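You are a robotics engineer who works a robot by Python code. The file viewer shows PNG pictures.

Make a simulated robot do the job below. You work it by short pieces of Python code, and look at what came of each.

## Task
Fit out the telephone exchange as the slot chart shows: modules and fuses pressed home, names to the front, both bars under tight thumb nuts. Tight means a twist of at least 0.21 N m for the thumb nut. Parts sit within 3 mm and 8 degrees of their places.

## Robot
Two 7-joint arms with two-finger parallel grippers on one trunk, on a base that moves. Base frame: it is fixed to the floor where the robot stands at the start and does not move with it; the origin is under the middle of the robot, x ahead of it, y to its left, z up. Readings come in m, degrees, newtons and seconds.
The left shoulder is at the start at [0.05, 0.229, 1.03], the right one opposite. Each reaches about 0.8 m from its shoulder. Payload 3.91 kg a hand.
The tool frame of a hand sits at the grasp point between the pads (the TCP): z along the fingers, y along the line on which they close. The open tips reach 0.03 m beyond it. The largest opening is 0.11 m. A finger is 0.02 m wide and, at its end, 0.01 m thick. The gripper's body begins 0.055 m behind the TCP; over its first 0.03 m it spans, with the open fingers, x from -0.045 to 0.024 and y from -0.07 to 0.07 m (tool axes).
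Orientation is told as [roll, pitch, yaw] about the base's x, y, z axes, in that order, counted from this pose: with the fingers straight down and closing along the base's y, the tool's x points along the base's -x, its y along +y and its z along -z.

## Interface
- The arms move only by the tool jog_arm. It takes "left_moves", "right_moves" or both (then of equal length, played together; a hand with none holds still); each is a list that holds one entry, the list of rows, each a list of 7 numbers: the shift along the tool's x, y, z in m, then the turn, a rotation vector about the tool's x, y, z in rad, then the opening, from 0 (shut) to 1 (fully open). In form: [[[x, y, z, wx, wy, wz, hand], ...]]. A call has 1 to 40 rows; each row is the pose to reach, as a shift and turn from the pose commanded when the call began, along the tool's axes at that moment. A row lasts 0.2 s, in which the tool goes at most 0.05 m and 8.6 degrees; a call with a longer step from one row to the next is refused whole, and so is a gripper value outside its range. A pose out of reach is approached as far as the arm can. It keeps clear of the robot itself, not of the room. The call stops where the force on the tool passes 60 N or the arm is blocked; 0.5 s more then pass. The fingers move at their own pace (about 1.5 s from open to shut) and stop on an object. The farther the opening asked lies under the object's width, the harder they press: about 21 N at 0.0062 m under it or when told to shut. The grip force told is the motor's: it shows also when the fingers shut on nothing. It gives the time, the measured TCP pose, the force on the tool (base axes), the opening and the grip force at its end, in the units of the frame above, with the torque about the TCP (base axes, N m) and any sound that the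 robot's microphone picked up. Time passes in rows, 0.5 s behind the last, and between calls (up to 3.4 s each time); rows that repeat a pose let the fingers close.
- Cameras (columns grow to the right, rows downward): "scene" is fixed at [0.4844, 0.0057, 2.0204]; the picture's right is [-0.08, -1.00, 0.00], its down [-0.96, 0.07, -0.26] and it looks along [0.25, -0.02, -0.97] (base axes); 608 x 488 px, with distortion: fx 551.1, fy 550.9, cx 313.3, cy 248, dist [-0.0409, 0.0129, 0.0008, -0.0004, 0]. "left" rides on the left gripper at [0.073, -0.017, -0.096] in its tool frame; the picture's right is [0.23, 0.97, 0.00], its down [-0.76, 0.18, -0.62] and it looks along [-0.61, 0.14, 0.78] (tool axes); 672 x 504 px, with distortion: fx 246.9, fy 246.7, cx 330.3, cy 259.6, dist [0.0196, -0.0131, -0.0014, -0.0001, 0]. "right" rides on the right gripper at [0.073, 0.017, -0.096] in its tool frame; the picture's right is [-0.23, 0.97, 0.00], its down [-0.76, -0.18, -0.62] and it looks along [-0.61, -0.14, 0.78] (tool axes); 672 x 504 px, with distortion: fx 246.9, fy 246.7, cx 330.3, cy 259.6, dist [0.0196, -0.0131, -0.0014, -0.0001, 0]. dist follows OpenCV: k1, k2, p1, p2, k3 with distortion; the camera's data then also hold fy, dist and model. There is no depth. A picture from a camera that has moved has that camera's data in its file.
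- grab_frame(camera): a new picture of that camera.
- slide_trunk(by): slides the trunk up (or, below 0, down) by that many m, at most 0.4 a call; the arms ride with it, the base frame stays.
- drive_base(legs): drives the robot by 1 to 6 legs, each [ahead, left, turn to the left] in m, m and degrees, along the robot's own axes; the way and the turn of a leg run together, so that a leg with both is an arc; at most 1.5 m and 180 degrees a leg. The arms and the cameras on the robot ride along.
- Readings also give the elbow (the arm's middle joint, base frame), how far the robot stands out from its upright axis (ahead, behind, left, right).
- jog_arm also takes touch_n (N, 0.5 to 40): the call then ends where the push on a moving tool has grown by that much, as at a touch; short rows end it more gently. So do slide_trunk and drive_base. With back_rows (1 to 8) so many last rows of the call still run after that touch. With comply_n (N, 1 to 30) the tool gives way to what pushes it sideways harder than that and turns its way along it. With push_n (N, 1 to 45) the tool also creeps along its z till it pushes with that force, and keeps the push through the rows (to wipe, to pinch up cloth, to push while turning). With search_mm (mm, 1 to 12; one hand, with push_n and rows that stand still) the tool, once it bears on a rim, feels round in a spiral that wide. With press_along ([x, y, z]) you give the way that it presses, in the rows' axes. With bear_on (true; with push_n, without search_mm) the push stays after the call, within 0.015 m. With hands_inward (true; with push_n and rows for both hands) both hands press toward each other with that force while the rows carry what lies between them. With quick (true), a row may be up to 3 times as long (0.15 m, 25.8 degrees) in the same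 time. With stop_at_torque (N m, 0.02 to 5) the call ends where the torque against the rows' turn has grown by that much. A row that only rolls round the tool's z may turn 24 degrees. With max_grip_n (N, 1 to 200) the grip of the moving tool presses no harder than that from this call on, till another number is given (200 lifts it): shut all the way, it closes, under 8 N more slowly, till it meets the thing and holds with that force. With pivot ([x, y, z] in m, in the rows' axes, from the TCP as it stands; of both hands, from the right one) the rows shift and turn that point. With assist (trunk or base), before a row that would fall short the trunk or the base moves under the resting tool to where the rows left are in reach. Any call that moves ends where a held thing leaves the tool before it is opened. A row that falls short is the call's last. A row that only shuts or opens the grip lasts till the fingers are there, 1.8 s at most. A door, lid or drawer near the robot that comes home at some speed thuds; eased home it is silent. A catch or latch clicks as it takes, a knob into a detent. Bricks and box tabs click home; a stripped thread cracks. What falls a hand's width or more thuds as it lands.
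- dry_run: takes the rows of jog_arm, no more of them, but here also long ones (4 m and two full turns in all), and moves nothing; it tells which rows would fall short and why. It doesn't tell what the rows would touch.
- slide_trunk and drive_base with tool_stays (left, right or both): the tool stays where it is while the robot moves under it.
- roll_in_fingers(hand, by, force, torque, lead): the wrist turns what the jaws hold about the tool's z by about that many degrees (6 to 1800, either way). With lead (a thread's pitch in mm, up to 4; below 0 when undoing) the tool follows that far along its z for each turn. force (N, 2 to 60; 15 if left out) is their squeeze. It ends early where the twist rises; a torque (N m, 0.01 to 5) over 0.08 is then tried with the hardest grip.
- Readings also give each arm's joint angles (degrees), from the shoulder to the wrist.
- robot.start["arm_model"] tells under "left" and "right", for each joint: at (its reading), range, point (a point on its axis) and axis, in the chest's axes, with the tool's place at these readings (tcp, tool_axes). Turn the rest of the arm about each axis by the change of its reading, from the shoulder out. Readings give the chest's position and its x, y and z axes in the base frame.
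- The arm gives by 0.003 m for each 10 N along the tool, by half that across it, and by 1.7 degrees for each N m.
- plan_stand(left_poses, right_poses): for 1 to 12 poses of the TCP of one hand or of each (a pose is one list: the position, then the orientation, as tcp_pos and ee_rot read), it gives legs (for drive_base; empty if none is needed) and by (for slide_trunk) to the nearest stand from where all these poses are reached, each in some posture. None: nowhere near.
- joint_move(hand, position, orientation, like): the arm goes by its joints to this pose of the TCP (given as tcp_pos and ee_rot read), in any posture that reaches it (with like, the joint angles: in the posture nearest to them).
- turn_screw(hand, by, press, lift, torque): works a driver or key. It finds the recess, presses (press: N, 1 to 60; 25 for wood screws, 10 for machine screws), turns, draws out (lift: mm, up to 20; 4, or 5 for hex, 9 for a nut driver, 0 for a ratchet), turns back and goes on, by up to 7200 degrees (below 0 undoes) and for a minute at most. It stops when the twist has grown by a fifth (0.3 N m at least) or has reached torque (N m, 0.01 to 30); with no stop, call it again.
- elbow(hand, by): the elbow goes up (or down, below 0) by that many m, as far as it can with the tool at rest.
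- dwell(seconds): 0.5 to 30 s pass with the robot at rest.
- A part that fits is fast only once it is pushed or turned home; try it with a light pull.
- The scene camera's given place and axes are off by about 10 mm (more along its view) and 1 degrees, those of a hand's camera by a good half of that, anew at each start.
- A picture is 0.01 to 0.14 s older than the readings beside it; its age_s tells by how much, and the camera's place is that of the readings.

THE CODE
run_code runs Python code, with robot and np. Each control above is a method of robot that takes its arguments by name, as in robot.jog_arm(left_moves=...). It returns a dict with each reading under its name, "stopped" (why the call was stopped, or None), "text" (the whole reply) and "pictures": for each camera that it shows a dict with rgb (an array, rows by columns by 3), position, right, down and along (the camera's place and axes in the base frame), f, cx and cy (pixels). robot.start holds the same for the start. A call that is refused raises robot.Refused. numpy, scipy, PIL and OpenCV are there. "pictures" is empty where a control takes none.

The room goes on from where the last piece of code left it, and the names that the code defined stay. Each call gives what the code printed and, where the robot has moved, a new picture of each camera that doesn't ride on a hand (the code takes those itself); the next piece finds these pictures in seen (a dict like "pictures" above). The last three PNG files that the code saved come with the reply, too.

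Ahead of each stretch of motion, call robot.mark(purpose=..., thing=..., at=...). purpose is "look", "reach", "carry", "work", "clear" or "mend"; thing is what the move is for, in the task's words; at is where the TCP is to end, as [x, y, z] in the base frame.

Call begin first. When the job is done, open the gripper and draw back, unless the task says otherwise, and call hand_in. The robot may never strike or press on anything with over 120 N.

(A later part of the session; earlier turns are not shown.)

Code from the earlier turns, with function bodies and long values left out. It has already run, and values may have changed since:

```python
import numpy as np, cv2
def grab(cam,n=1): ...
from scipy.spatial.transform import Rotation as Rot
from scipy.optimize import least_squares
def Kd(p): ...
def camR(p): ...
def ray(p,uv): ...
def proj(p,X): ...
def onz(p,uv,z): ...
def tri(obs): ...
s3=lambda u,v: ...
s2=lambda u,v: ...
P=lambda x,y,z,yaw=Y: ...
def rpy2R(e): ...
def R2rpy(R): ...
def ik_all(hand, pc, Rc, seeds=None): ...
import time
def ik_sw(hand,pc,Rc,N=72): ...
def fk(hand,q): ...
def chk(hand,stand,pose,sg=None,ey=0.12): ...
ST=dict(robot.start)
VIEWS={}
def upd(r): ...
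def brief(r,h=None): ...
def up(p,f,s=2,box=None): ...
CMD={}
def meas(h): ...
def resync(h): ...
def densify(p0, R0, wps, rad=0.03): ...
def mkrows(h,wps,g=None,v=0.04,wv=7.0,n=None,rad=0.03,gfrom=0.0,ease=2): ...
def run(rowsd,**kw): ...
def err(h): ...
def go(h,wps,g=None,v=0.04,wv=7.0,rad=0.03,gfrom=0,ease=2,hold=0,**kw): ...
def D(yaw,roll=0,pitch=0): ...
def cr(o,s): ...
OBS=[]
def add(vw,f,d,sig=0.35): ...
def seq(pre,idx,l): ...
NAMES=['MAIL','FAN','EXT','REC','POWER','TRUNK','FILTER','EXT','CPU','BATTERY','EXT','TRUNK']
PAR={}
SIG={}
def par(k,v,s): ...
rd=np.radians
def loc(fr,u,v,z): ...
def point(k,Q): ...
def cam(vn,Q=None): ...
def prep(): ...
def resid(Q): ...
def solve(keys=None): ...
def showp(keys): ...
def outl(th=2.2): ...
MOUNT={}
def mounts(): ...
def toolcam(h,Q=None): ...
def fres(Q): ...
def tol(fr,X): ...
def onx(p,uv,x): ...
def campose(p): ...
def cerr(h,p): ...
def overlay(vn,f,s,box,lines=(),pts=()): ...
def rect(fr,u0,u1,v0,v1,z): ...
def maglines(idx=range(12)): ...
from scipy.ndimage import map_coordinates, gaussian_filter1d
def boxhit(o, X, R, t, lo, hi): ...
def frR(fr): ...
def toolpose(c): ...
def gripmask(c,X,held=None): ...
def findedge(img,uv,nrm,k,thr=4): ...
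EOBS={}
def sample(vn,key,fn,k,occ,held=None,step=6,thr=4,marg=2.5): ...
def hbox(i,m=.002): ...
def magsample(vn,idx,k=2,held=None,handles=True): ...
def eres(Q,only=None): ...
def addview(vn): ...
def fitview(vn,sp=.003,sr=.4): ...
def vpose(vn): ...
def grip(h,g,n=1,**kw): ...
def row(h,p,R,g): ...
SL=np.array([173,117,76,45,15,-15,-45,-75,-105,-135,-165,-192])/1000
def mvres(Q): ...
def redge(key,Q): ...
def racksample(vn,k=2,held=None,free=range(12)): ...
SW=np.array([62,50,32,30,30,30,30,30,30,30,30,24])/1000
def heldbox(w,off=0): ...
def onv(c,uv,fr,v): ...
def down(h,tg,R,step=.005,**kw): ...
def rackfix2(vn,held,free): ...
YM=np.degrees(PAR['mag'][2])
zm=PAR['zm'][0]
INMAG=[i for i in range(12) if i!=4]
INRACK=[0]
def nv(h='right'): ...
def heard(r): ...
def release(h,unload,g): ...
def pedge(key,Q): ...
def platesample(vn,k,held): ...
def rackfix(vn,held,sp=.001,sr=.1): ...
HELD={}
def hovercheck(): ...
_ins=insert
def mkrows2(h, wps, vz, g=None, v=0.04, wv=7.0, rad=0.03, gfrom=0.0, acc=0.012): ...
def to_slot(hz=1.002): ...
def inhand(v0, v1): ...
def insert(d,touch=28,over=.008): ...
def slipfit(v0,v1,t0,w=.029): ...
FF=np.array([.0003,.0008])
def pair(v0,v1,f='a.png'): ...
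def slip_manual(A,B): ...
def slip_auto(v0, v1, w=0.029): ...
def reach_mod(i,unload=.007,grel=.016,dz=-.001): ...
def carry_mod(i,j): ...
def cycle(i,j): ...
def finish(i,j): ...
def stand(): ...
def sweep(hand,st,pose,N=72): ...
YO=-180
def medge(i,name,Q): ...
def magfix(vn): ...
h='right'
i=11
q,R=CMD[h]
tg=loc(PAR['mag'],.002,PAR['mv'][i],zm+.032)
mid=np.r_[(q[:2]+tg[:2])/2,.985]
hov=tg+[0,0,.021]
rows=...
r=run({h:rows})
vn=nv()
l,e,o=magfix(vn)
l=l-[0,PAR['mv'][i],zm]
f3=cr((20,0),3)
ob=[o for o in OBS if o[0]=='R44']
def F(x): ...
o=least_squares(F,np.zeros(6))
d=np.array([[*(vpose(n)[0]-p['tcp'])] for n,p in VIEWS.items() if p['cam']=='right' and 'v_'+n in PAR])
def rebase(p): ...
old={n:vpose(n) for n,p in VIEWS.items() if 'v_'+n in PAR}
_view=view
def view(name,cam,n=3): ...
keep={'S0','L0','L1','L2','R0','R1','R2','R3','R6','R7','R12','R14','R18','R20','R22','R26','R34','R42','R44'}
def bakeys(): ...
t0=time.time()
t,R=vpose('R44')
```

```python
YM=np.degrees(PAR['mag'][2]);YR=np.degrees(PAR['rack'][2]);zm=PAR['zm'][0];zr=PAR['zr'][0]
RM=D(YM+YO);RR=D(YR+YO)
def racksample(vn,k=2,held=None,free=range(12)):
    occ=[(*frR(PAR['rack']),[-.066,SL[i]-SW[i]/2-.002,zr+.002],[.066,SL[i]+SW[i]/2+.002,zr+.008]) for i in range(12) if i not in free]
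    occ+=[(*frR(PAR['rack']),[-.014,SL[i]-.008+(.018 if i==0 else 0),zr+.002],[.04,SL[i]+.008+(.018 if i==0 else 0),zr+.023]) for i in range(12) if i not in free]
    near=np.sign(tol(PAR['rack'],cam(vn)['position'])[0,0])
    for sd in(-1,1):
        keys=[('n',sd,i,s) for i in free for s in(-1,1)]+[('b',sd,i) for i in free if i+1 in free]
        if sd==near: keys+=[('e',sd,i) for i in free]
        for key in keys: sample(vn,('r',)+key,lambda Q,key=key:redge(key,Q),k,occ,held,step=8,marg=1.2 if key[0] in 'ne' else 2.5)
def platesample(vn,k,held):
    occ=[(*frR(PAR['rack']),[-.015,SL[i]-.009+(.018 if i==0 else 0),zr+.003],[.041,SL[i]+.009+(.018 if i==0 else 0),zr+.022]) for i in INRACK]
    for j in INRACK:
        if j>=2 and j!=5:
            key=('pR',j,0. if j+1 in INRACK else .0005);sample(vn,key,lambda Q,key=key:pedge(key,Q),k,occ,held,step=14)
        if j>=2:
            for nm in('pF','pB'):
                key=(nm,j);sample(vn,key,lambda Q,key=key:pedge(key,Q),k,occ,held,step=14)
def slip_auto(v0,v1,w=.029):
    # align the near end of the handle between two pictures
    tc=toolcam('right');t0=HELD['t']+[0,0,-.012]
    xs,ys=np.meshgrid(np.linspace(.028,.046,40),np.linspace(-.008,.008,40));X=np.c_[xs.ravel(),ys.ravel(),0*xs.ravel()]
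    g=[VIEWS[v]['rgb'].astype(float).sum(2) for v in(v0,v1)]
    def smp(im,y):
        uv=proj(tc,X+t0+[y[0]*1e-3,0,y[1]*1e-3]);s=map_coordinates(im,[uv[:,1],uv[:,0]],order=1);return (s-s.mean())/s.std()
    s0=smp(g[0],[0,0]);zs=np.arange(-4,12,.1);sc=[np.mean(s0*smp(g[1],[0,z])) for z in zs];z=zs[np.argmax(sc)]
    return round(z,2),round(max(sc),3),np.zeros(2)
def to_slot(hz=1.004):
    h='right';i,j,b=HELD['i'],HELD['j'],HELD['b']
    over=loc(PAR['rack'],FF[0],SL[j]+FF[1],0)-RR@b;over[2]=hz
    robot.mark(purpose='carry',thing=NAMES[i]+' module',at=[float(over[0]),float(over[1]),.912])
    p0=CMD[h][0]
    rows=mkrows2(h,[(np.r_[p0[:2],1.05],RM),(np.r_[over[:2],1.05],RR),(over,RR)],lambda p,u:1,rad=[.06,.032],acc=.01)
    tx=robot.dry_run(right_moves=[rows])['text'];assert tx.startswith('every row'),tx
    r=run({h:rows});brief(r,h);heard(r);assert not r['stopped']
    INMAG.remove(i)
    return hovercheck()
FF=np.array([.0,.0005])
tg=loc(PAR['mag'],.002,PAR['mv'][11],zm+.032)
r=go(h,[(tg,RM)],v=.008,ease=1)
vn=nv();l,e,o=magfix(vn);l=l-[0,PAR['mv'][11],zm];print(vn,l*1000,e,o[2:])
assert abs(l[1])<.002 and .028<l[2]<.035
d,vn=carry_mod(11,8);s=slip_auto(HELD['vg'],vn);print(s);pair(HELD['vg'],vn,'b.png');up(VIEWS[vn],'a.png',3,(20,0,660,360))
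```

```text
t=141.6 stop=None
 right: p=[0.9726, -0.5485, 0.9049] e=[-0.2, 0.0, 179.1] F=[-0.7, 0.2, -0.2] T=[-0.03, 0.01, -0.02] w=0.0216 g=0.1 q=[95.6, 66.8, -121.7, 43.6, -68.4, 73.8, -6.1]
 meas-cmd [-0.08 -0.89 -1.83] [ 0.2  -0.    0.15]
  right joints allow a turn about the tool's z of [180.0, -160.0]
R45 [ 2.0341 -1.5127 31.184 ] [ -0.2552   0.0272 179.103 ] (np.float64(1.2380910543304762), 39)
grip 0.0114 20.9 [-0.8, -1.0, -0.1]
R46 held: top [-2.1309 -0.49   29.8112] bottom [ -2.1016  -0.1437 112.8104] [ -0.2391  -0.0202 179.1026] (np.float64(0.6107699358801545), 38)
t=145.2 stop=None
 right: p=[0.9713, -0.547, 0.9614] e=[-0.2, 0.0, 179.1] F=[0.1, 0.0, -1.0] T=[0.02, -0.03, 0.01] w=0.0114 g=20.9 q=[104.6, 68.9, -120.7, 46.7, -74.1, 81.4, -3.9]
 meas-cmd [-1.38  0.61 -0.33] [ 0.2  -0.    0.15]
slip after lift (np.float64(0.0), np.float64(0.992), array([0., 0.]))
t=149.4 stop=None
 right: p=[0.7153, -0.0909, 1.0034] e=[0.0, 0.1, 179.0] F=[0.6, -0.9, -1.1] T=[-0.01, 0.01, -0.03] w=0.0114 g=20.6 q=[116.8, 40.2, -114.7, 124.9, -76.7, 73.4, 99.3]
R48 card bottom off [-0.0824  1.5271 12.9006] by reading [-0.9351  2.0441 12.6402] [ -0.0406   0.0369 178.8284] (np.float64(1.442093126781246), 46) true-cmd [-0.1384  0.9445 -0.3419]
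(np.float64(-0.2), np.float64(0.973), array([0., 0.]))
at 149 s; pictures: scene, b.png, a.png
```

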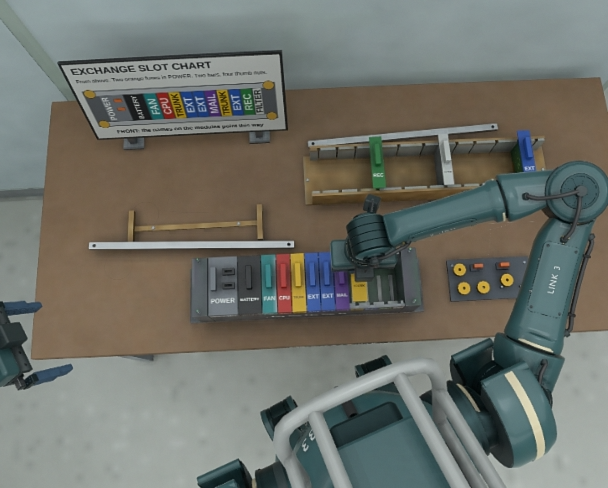

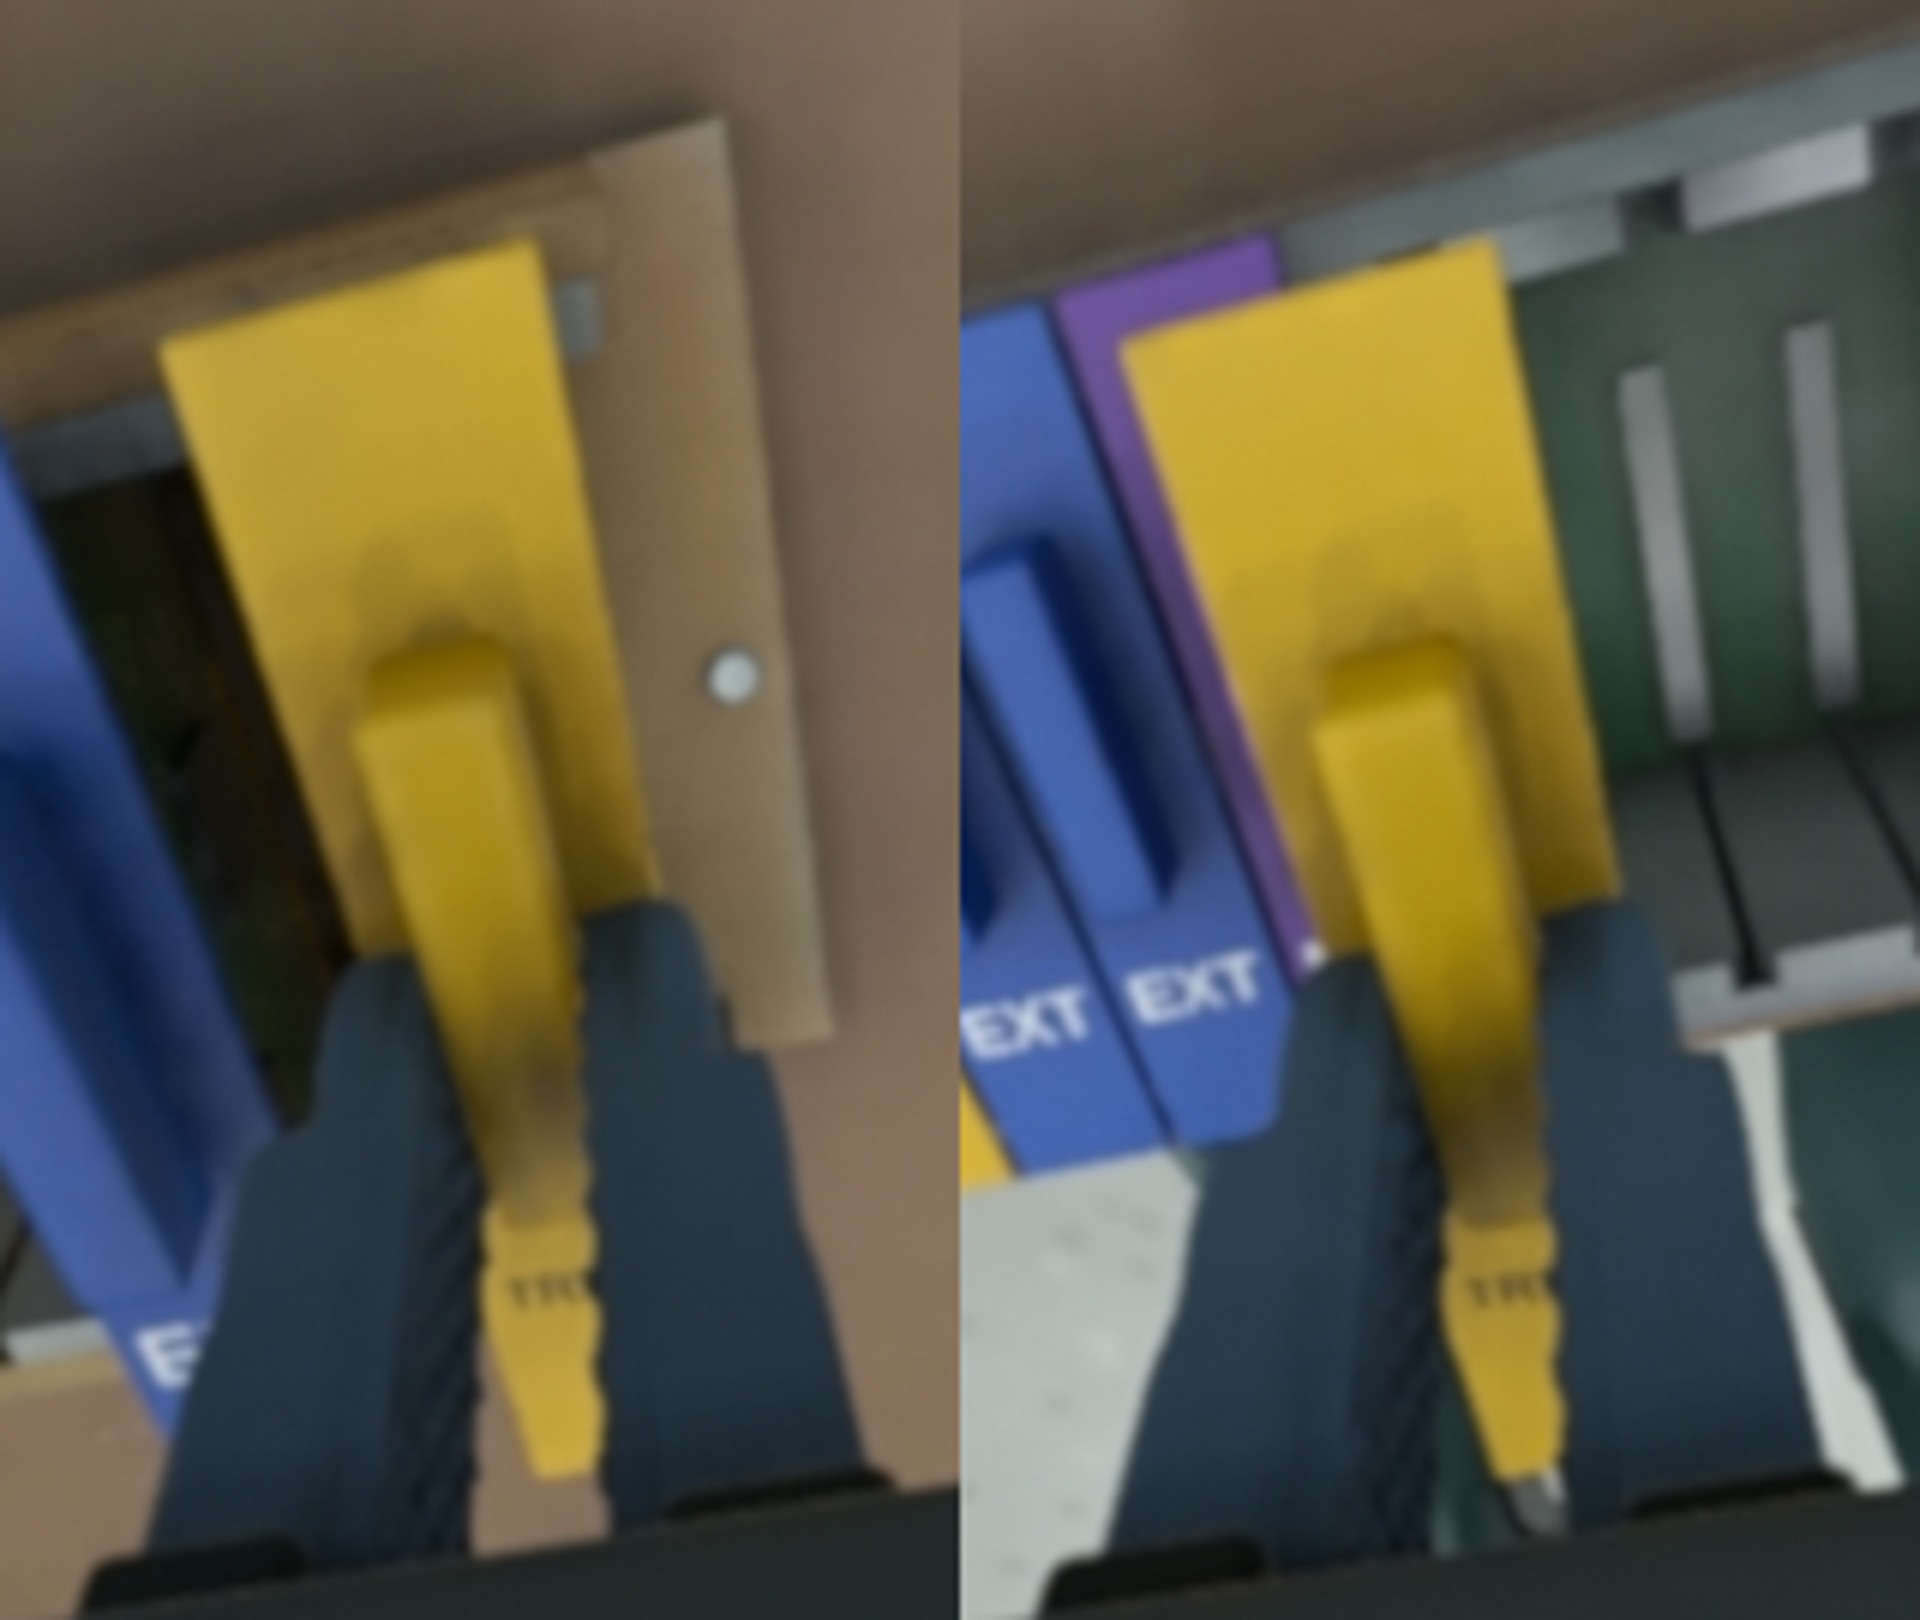

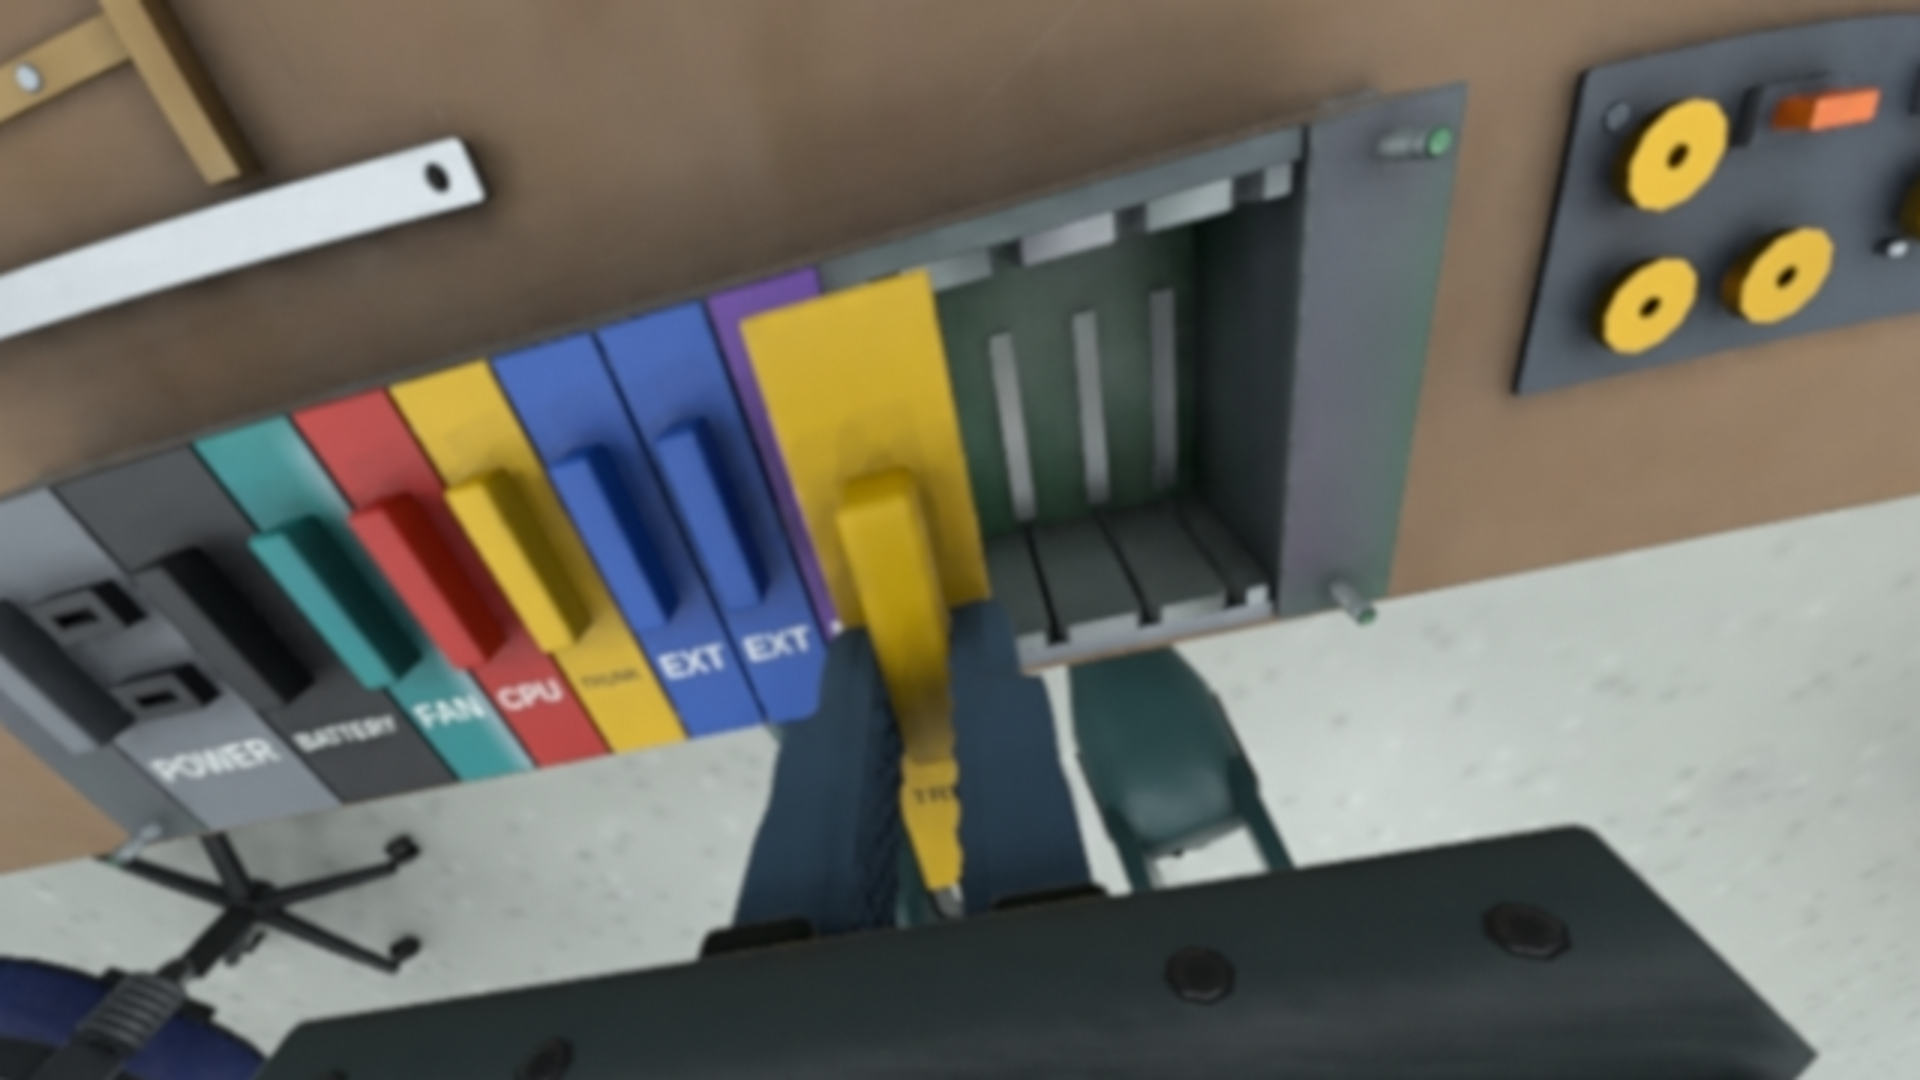

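```python
def insert(d,touch=28,over=.008):
    dd=np.sign(d)*np.maximum(0,np.abs(d)-np.array([.0005,.0005,1]))
    return _ins(dd,gain=.8,touch=touch,over=over)
r,d,vn=insert(np.array([-.0004,.0018,0]));up(VIEWS[vn],'b.png',3,(20,0,660,360))
assert 'snap' in str(r.get('heard')) and -.002<d[2]<.0015
INRACK.append(8)
def reach_mod(i,unload=.007,grel=.016):
    h='right';p,R=CMD[h];q=p+[0,0,unload]
    tg=loc(PAR['mag'],.002,PAR['mv'][i],zm+.0315)
    robot.mark(purpose='clear',thing='module just pressed home',at=[float(q[0]),float(q[1]),.96])
    release(h,unload,grel/.11)
    robot.mark(purpose='reach',thing=NAMES[i]+' module',at=tg.tolist())
    rows=mkrows(h,[(np.r_[q[:2],.975],R),(np.r_[tg[:2],.975],RM),(tg,RM)],g=.021/.11,gfrom=1.2,v=.04,rad=[.035,.04],ease=4)
    tx=robot.dry_run(right_moves=[rows])['text'];assert tx.startswith('every row'),tx
    r=run({h:rows});brief(r,h);heard(r)
    vn=nv();l,e,o=magfix(vn);l=l-[0,PAR['mv'][i],zm]
    print(vn,'at handle',l*1000,e,'fit',o[2:],'true-cmd',(vpose(vn)[0]-CMD[h][0])*1000)
    return r,l,vn
def cycle(i,j):
    print('=====',NAMES[i],'-> slot',j+1)
    r,l,vn=reach_mod(i)
    assert not r['stopped'] and abs(l[0]-.001)<.004 and abs(l[1])<.002 and .028<l[2]<.036,'grasp pose'
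    finish(i,j)
FF=np.array([.0003,0])
cycle(10,9)
```

```text
t=153.9 stop=None
 right: p=[0.7141, -0.0918, 0.911] e=[-0.2, 0.4, 179.2] F=[-1.8, -1.2, 22.7] T=[-0.07, 0.04, -0.03] w=0.0114 g=21.2 q=[106.8, 37.1, -123.3, 123.7, -91.5, 63.6, 104.0]
 meas-cmd [-2.29  1.7   8.54] [ 0.19 -0.4   0.22]
  heard snap
R49 plate off seat [-1.7924 -0.4974  1.0953] by reading z 0.5430073750418707 (np.float64(2.0108331320441417), 31)
===== EXT -> slot 10
t=158.9 stop=None
 right: p=[0.9714, -0.504, 0.9063] e=[-0.1, -0.1, 179.1] F=[-0.3, -0.4, -0.5] T=[0.03, 0.01, 0.0] w=0.0215 g=0.1 q=[96.6, 67.9, -119.7, 53.8, -73.2, 72.7, 3.5]
R50 at handle [ 0.6618  0.8555 32.953 ] [ -0.1257  -0.0916 179.0893] fit (np.float64(0.16130904937469995), 25) true-cmd [-1.3224  0.8798  1.453 ]
grip 0.0115 21.1 [0.0, -0.4, 0.3]
R51 held: top [-0.4818 -0.54   33.3353] bottom [ -0.3553  -0.3299 116.3349] [ -0.145   -0.0873 179.094 ] (np.float64(0.18183977667808907), 24)
t=162.3 stop=None
 right: p=[0.9738, -0.5056, 0.9609] e=[-0.4, 0.0, 179.1] F=[0.4, 0.1, -1.4] T=[-0.04, 0.02, -0.02] w=0.0114 g=21.3 q=[107.8, 68.7, -123.8, 55.3, -74.5, 79.8, 4.2]
 meas-cmd [ 0.36  0.1  -0.33] [ 0.4  -0.01  0.15]
slip after lift (np.float64(0.1), np.float64(0.992), array([0., 0.]))
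t=166.4 stop=None
 right: p=[0.713, -0.1246, 1.0025] e=[0.0, 0.0, 179.0] F=[0.7, 0.5, -0.9] T=[-0.02, 0.01, 0.0] w=0.0114 g=20.9 q=[118.1, 47.2, -116.6, 129.6, -78.5, 74.3, 97.3]
R53 card bottom off [-0.5673 -2.2406  8.3008] by reading [-1.0856 -1.691   8.2192] [  0.0316  -0.0042 178.841 ] (np.float64(1.6910086480643105), 44) true-cmd [-0.8972 -2.1616 -1.5184]
slip at slot (np.float64(0.2), np.float64(0.985), array([0., 0.]))
t=170.8 stop=None
 right: p=[0.7142, -0.1224, 0.9108] e=[0.2, 0.2, 179.0] F=[-0.2, -2.9, 10.9] T=[-0.05, 0.02, 0.02] w=0.0114 g=21.0 q=[106.7, 43.6, -123.8, 127.5, -93.8, 65.3, 102.0]
 meas-cmd [-0.29 -0.86  4.82] [-0.2  -0.2   0.02]
  heard snap
R54 plate off seat [ 0.5313  0.6883 -2.2265] by reading z -3.1811380997220917 (np.float64(1.799802900846376), 40)
Traceback (most recent call last):
  File "code56", line 26, in <module>
    cycle(10,9)
    ~~~~~^^^^^^
  File "code56", line 24, in cycle
    finish(i,j)
    ~~~~~~^^^^^
  File "code49", line 37, in finish
    assert 'snap' in str(r.get('heard')) and -.002<d[2]<.0012,'seat'
           ^^^^^^^^^^^^^^^^^^^^^^^^^^^^^^^^^^^^^^^^^^^^^^^^^^
AssertionError: seat
at 171 s; pictures: scene, b.png, a.png
```

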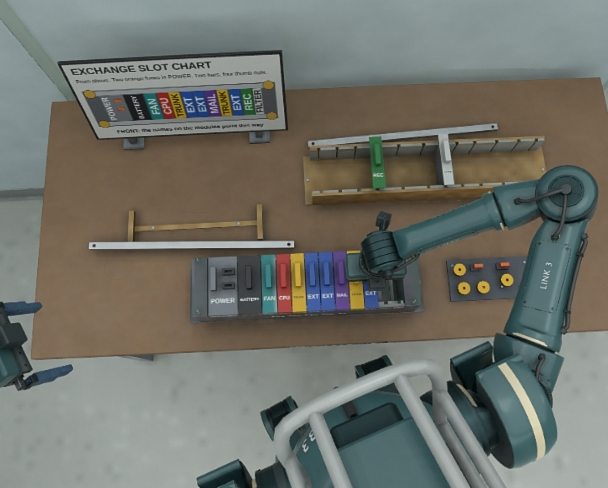

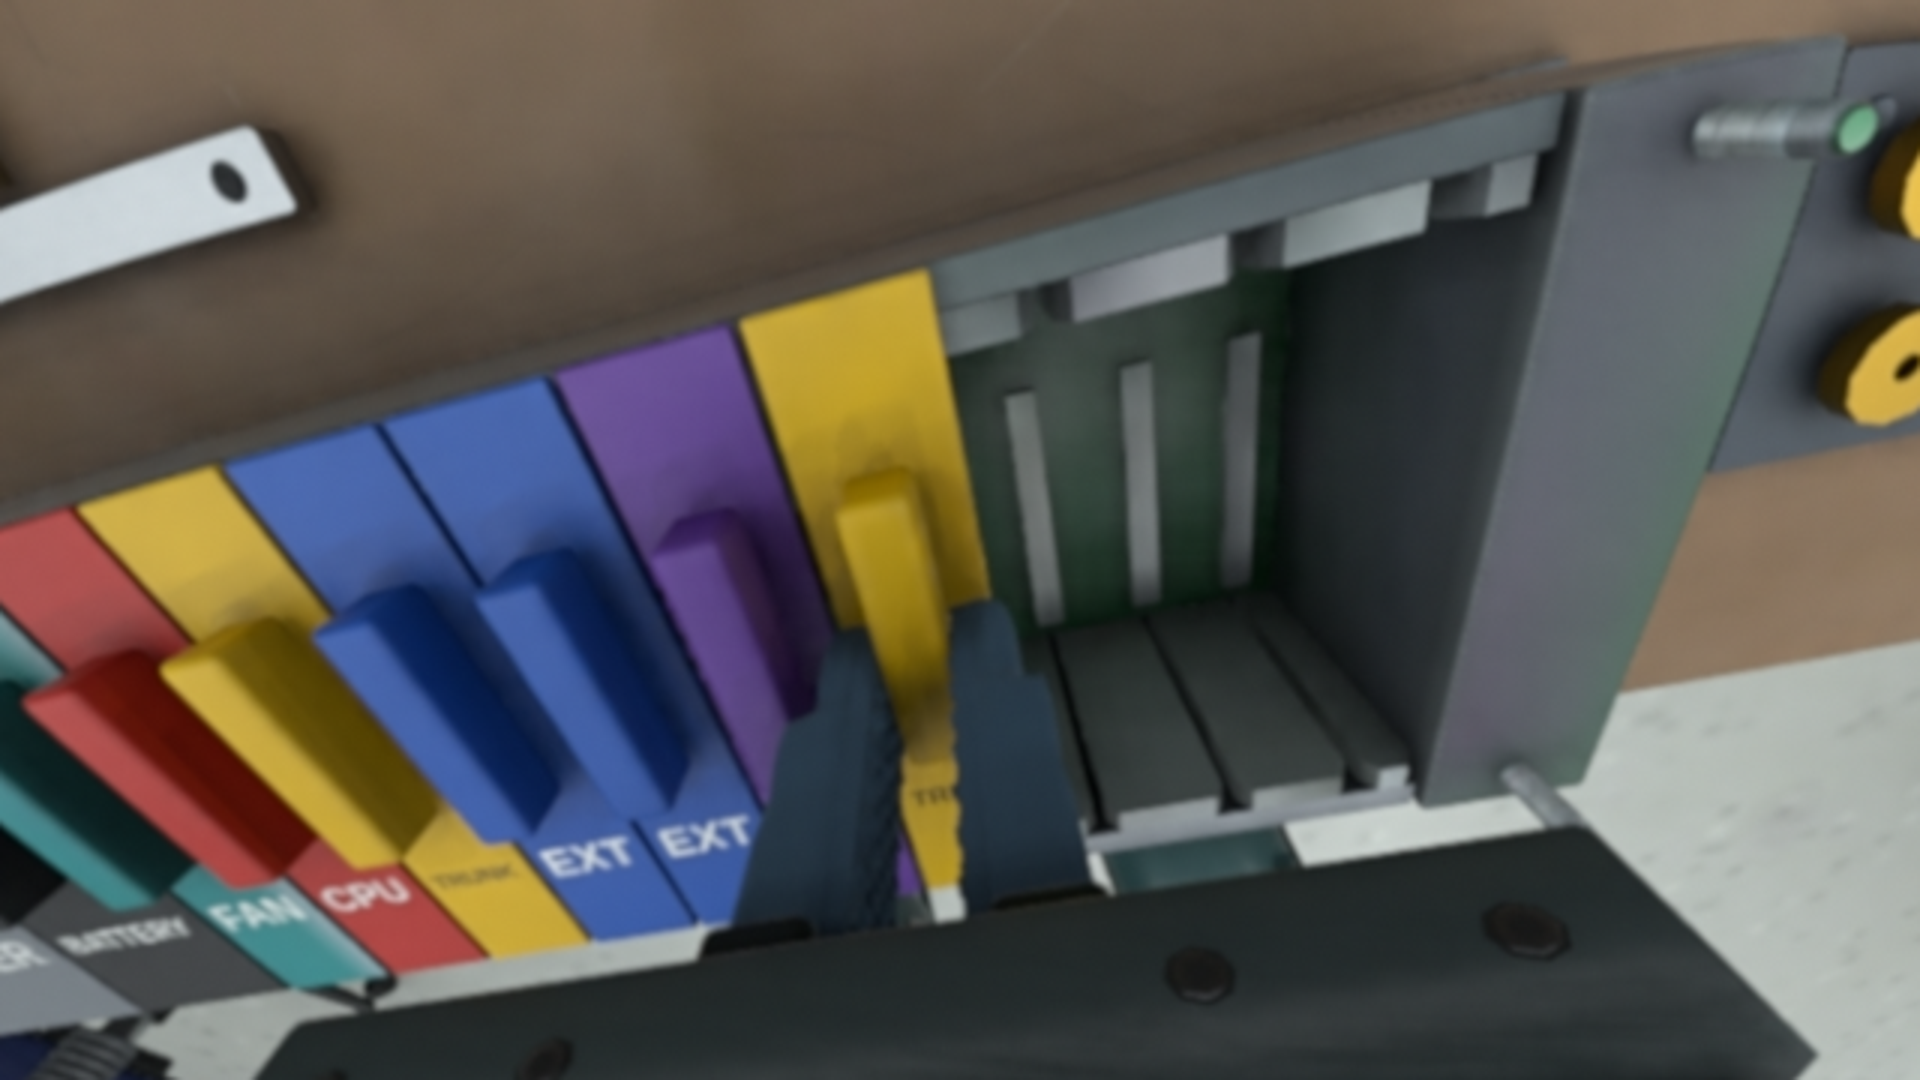

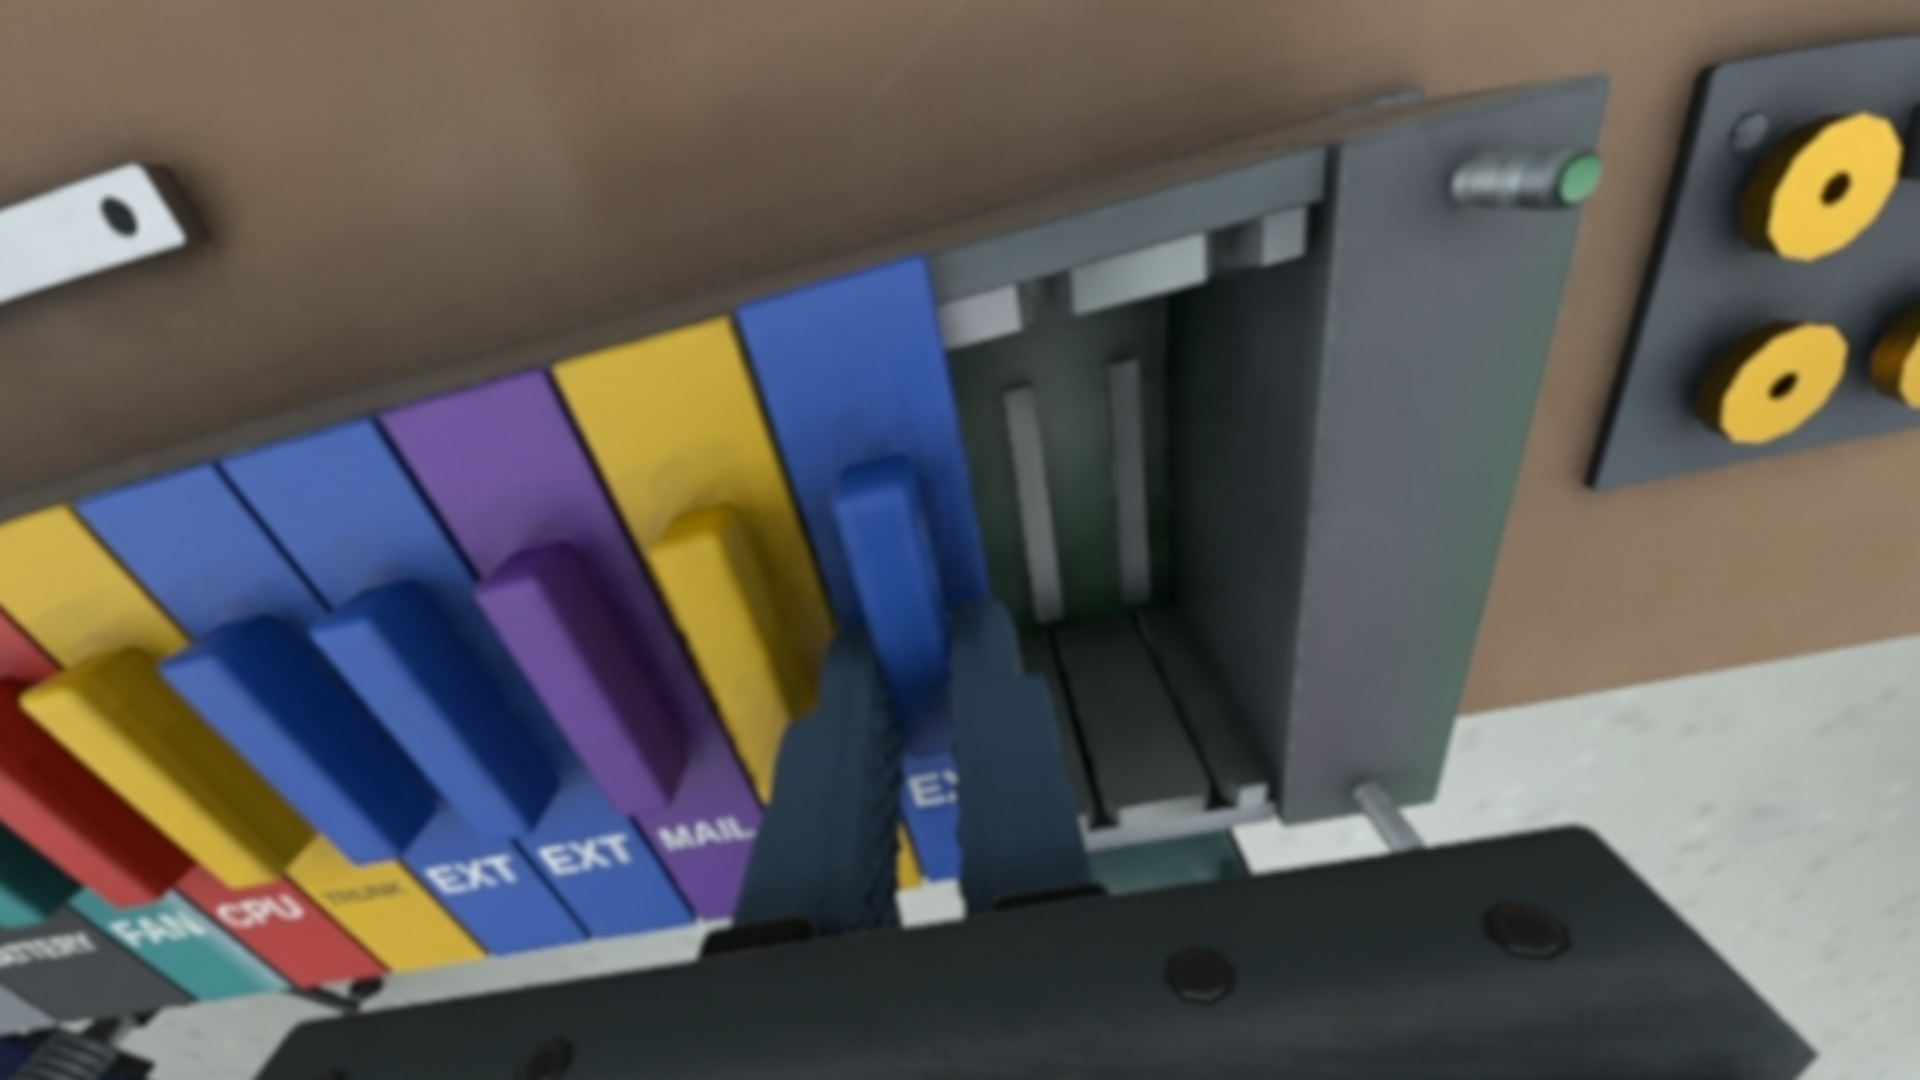

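```python
INRACK.append(9)
def carry_mod(i,j):
    h='right';r=run({h:[[0,0,0,0,0,0,0.]]});print('grip',r['right_width'],r['right_grasp_force'],r['right_force'])
    assert .009<r['right_width']<.013
    vn=nv();l,e,o=magfix(vn);t,R=vpose(vn);t[2]=r['right_tcp_pos'][2]-.0005
    Xb=loc(PAR['mag'],PAR['mu'][i],PAR['mv'][i],zm-.083);b=R.T@(Xb-t);Xt=R.T@(loc(PAR['mag'],PAR['mu'][i],PAR['mv'][i],zm)-t)
    print(vn,'held: top',Xt*1000,'bottom',b*1000,e,o[2:]);b[1]=0;Xt[1]=0;HELD.update(b=b,t=Xt,i=i,j=j,vg=vn)
    robot.mark(purpose='carry',thing=NAMES[i]+' module',at=loc(PAR['rack'],.002,SL[j],.912).tolist())
    r=down(h,CMD[h][0]+[0,0,.055],CMD[h][1],touch_n=10);assert not r['stopped'],'drag'
    v1=nv();s=slip_auto(vn,v1,SW[j]-.001);print('slip after lift',s)
    return to_slot(1.004+max(0,s[0])*.001)
def finish(i,j):
    d,vn=carry_mod(i,j);s=slip_auto(HELD['vg'],vn,SW[j]-.001);print('slip at slot',s)
    pair(HELD['vg'],vn,'b.png') if (s[0]>1 or s[1]<.93) else None
    assert abs(d[0])<.003 and abs(d[1])<.003 and d[2]-s[0]*.001>0 and s[1]>.9 and s[0]<1,'hover'
    r,d,vn=insert(d)
    up(VIEWS[vn],'a.png',3,(20,0,660,360))
    assert 'snap' in str(r.get('heard')) and -.003<d[2]<.002,'seat'
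    INRACK.append(j)
FF=np.array([.0005,.0003])
cycle(3,10)
```

```text
===== REC -> slot 11
t=174.6 stop=None
 right: p=[0.9806, -0.1662, 0.9052] e=[0.2, 0.2, 179.0] F=[0.9, 0.0, -0.2] T=[0.0, 0.0, -0.02] w=0.0212 g=0.0 q=[96.5, 36.5, -118.1, 65.2, -74.5, 70.5, 45.6]
R55 at handle [ 2.8984 -1.455  30.676 ] [  0.1569   0.2276 178.9624] fit (np.float64(1.168116070878037), 20) true-cmd [ 0.8716 -1.4712 -0.824 ]
grip 0.0114 21.0 [0.2, 0.1, -0.7]
R56 held: top [-3.109  -0.3955 30.157 ] bottom [ -3.328   -0.4965 113.1567] [  0.0697   0.1512 179.0199] (np.float64(0.7866472464097902), 26)
t=178.2 stop=None
 right: p=[0.9785, -0.1659, 0.9611] e=[-0.1, -0.2, 178.9] F=[0.3, 0.2, -1.7] T=[0.0, 0.02, -0.01] w=0.0114 g=20.6 q=[102.0, 37.8, -116.5, 67.2, -73.3, 76.7, 46.1]
 meas-cmd [-1.16  0.13 -0.13] [ 0.1   0.2  -0.05]
slip after lift (np.float64(0.1), np.float64(0.995), array([0., 0.]))
t=181.3 stop=None
 right: p=[0.7171, -0.1519, 1.0045] e=[-0.1, -0.1, 178.9] F=[-0.1, -0.4, -1.6] T=[0.02, 0.01, 0.01] w=0.0114 g=20.8 q=[121.4, 53.3, -119.6, 131.6, -78.3, 75.5, 92.9]
R58 card bottom off [ 1.5637 -0.9649 14.0882] by reading [ 0.3297  1.2889 13.4036] [ -0.1474  -0.1216 178.9428] (np.float64(1.6030600645876933), 33) true-cmd [ 1.2757 -1.5813  1.0831]
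slip at slot (np.float64(-0.1), np.float64(0.986), array([0., 0.]))
t=185.8 stop=None
 right: p=[0.7152, -0.1524, 0.9114] e=[0.1, 0.2, 178.9] F=[-1.1, -4.1, 22.2] T=[-0.12, 0.11, -0.02] w=0.0114 g=21.0 q=[105.0, 51.1, -123.3, 129.9, -96.6, 67.6, 98.3]
 meas-cmd [-1.01 -0.1   8.6 ] [-0.1  -0.2  -0.08]
  heard snap
R59 plate off seat [-0.2758 -0.0134 -0.4908] by reading z 0.5971365449133348 (np.float64(1.6252003519928666), 16)
at 186 s; pictures: scene, a.png
```

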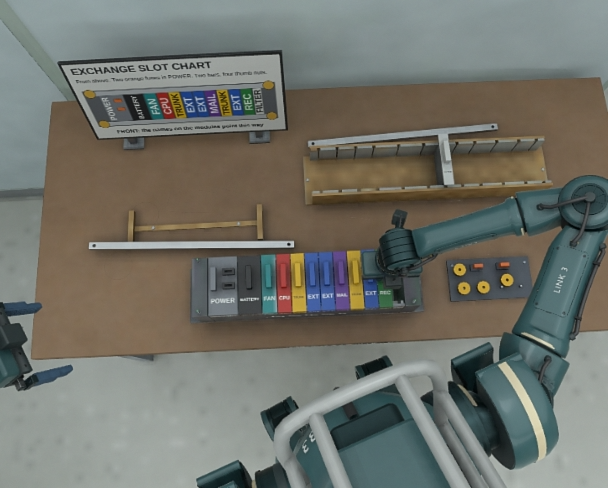

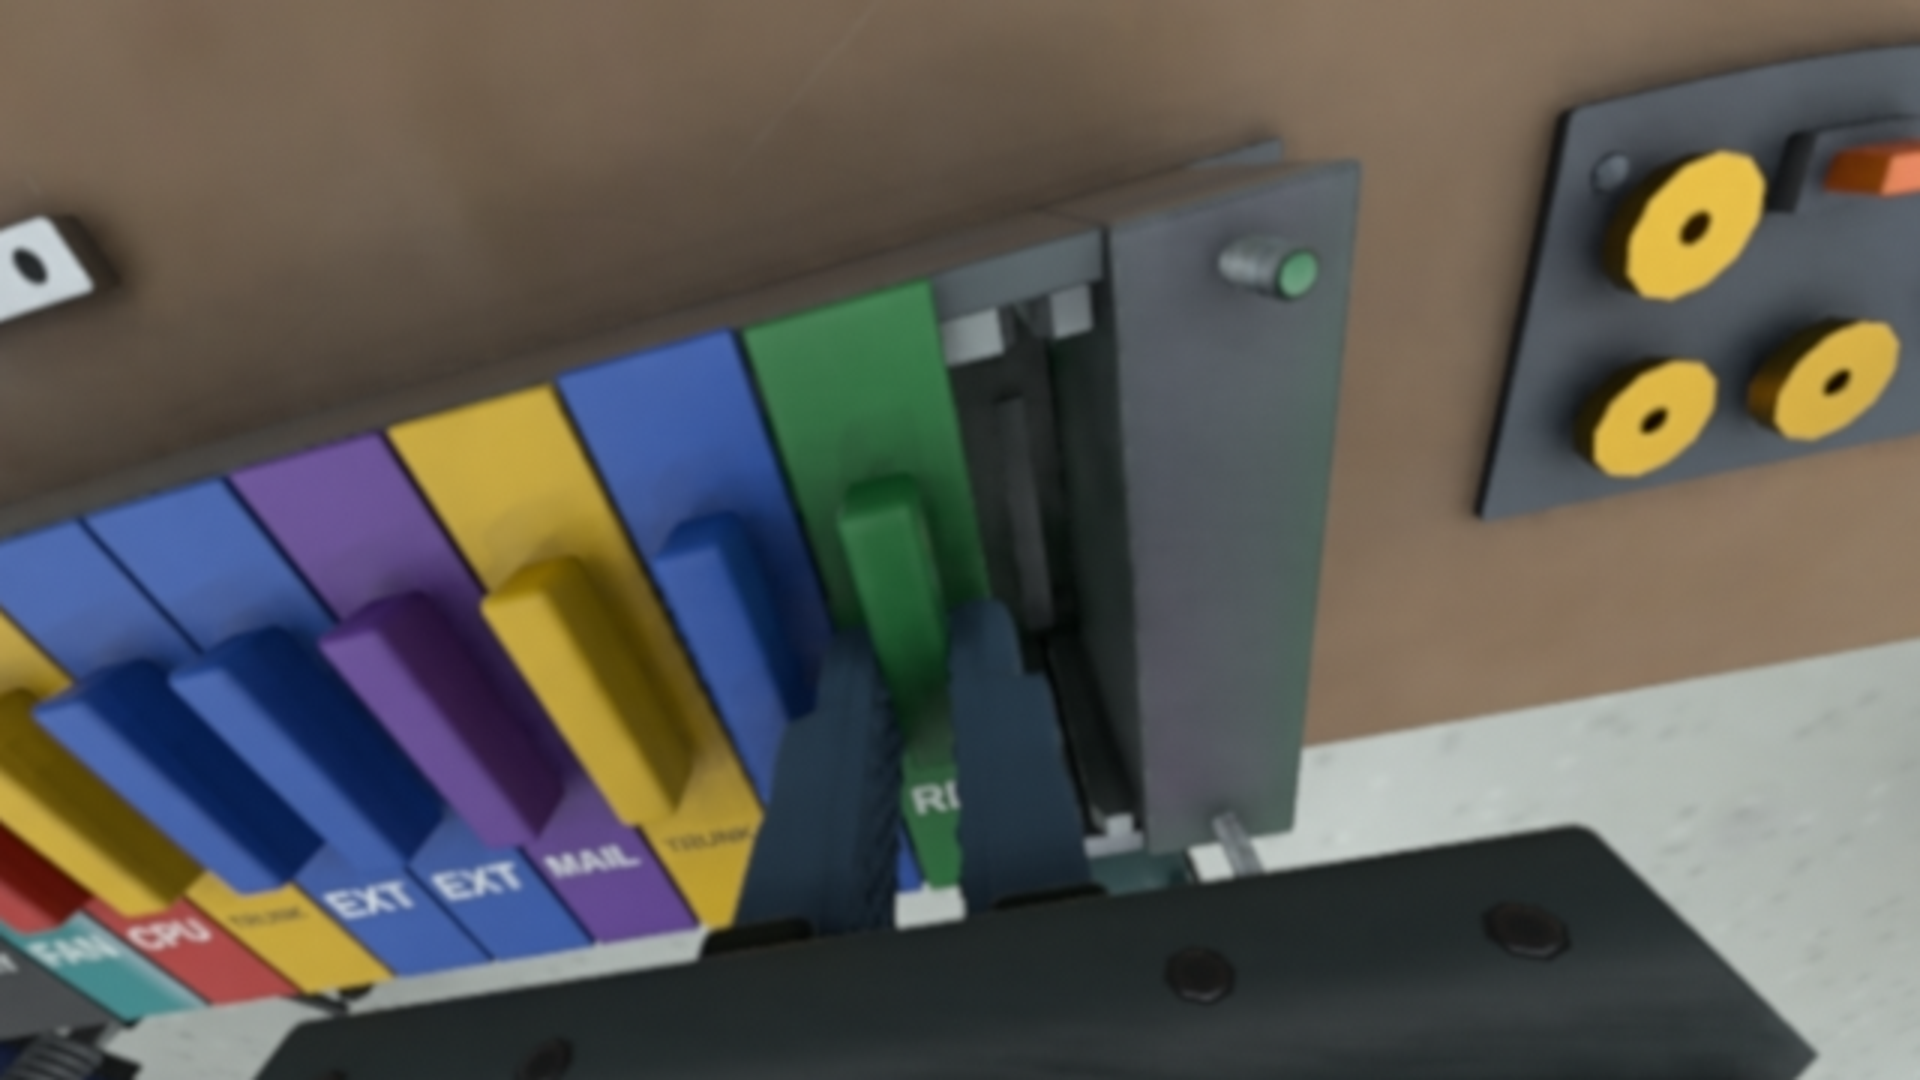

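```python
r,l,vn=reach_mod(6)
assert not r['stopped'] and abs(l[0]-.001)<.004 and abs(l[1])<.002 and .028<l[2]<.036
d,vn=carry_mod(6,11);print(slip_auto(HELD['vg'],vn))
L=[pedge(('pR',j,0),PAR) for j in range(2,11)]+[pedge((k,j),PAR) for j in range(2,11) for k in('pF','pB')]+[redge(('i',-1),PAR)]
overlay(vn,'a.png',4,(100,20,580,360),L,[point(k,PAR) for k in('stBR','stFR')])
```

```text
t=189.8 stop=None
 right: p=[0.9779, -0.3219, 0.9069] e=[0.0, 0.2, 178.9] F=[-1.2, -0.4, 0.1] T=[0.05, -0.01, 0.01] w=0.0215 g=0.1 q=[99.4, 55.8, -120.5, 70.0, -76.7, 70.6, 31.5]
R60 at handle [ 3.6345 -1.0865 34.7808] [ -0.0025   0.205  178.8754] fit (np.float64(0.5087933330308196), 17) true-cmd [ 1.6143 -1.1162  3.2808]
grip 0.0111 20.7 [0.5, -0.1, 0.0]
R61 held: top [-2.9991 -0.512  31.5549] bottom [ -3.3009  -0.5121 114.5543] [  0.       0.2083 178.9007] (np.float64(0.5203105877795345), 16)
t=193.2 stop=None
 right: p=[0.9755, -0.3201, 0.9615] e=[0.0, 0.2, 178.9] F=[0.6, 0.1, -1.4] T=[0.0, -0.01, 0.02] w=0.0111 g=21.3 q=[105.5, 57.6, -118.7, 72.6, -77.3, 77.8, 32.5]
 meas-cmd [-1.33  0.65  0.27] [-0.   -0.2  -0.05]
slip after lift (np.float64(0.2), np.float64(0.993), array([0., 0.]))
t=195.3 stop=stopped in row 9 (right hand): the held thing left the tool; the commanded pose is now the measured one
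 right: p=[0.86, -0.2563, 1.0487] e=[0.0, 0.4, 179.0] F=[-0.2, 0.2, -0.6] T=[0.06, -0.02, -0.01] w=0.0 g=14.7 q=[122.2, 65.3, -117.2, 105.1, -77.4, 89.0, 57.5]
   heard thud
Traceback (most recent call last):
  File "code58", line 4, in <module>
    d,vn=carry_mod(6,11);print(slip_auto(HELD['vg'],vn))
         ~~~~~~~~~^^^^^^
  File "code57", line 12, in carry_mod
    return to_slot(1.004+max(0,s[0])*.001)
  File "code55", line 36, in to_slot
    r=run({h:rows});brief(r,h);heard(r);assert not r['stopped']
                                               ^^^^^^^^^^^^^^^^
AssertionError
at 195 s; pictures: scene
```

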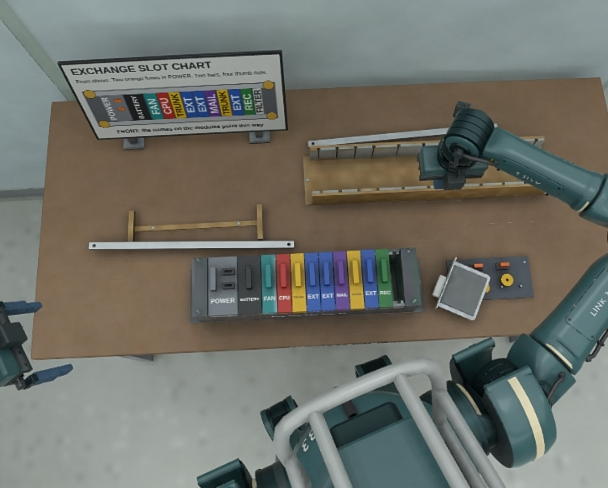

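```python
print(ST['text'])
S=view('S1','scene',8);up(S,'a.png',12,(400,235,545,345))
vn=nv();print(vn);up(VIEWS[vn],'b.png',2)
view('L7','left');up(VIEWS['L7'],'c.png',10,(170,220,300,320))
```

```text
t: 195.3
left_tcp_pos: [0.6004, 0.449, 1.1189]
left_ee_rot: [0.1, -25.2, -62.0]
left_force: [1.3, -0.2, -0.1]
left_wrist_torque: [0.02, 0.07, 0.01]
left_width: 0.1101
left_grasp_force: 0.1
left_joint angles: [101.3, 77.0, -81.4, 87.7, 115.9, -99.8, -64.4]
left_elbow: [0.285, 0.4587, 1.1885]
right_tcp_pos: [0.86, -0.2563, 1.0487]
right_ee_rot: [0.0, 0.4, 179.0]
right_force: [-0.2, 0.2, -0.6]
right_wrist_torque: [0.06, -0.02, -0.01]
right_width: 0.0
right_grasp_force: 14.7
right_joint angles: [122.2, 65.3, -117.2, 105.1, -77.4, 89.0, 57.5]
right_elbow: [0.6773, -0.4941, 1.2432]
right joints allow a turn about the tool's z of: [110.0, -230.0]
trunk travel left (down, up): [-0.392, 0.111]
robot x, y, heading: [0.3377, -0.0818, 20.0]
stands out: [0.521, 0.295, 0.58, 0.573]
chest position: [0.3383, -0.0826, 1.1689]
chest axes: [[0.9402, 0.3406, -0.0005], [-0.3406, 0.9402, 0.0007], [0.0007, -0.0005, 1.0]]
heard: thud
stopped in row 9 (right hand): the held thing left the tool; the commanded pose is now the measured one
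R63
at 196 s; pictures: a.png, b.png, c.png
```

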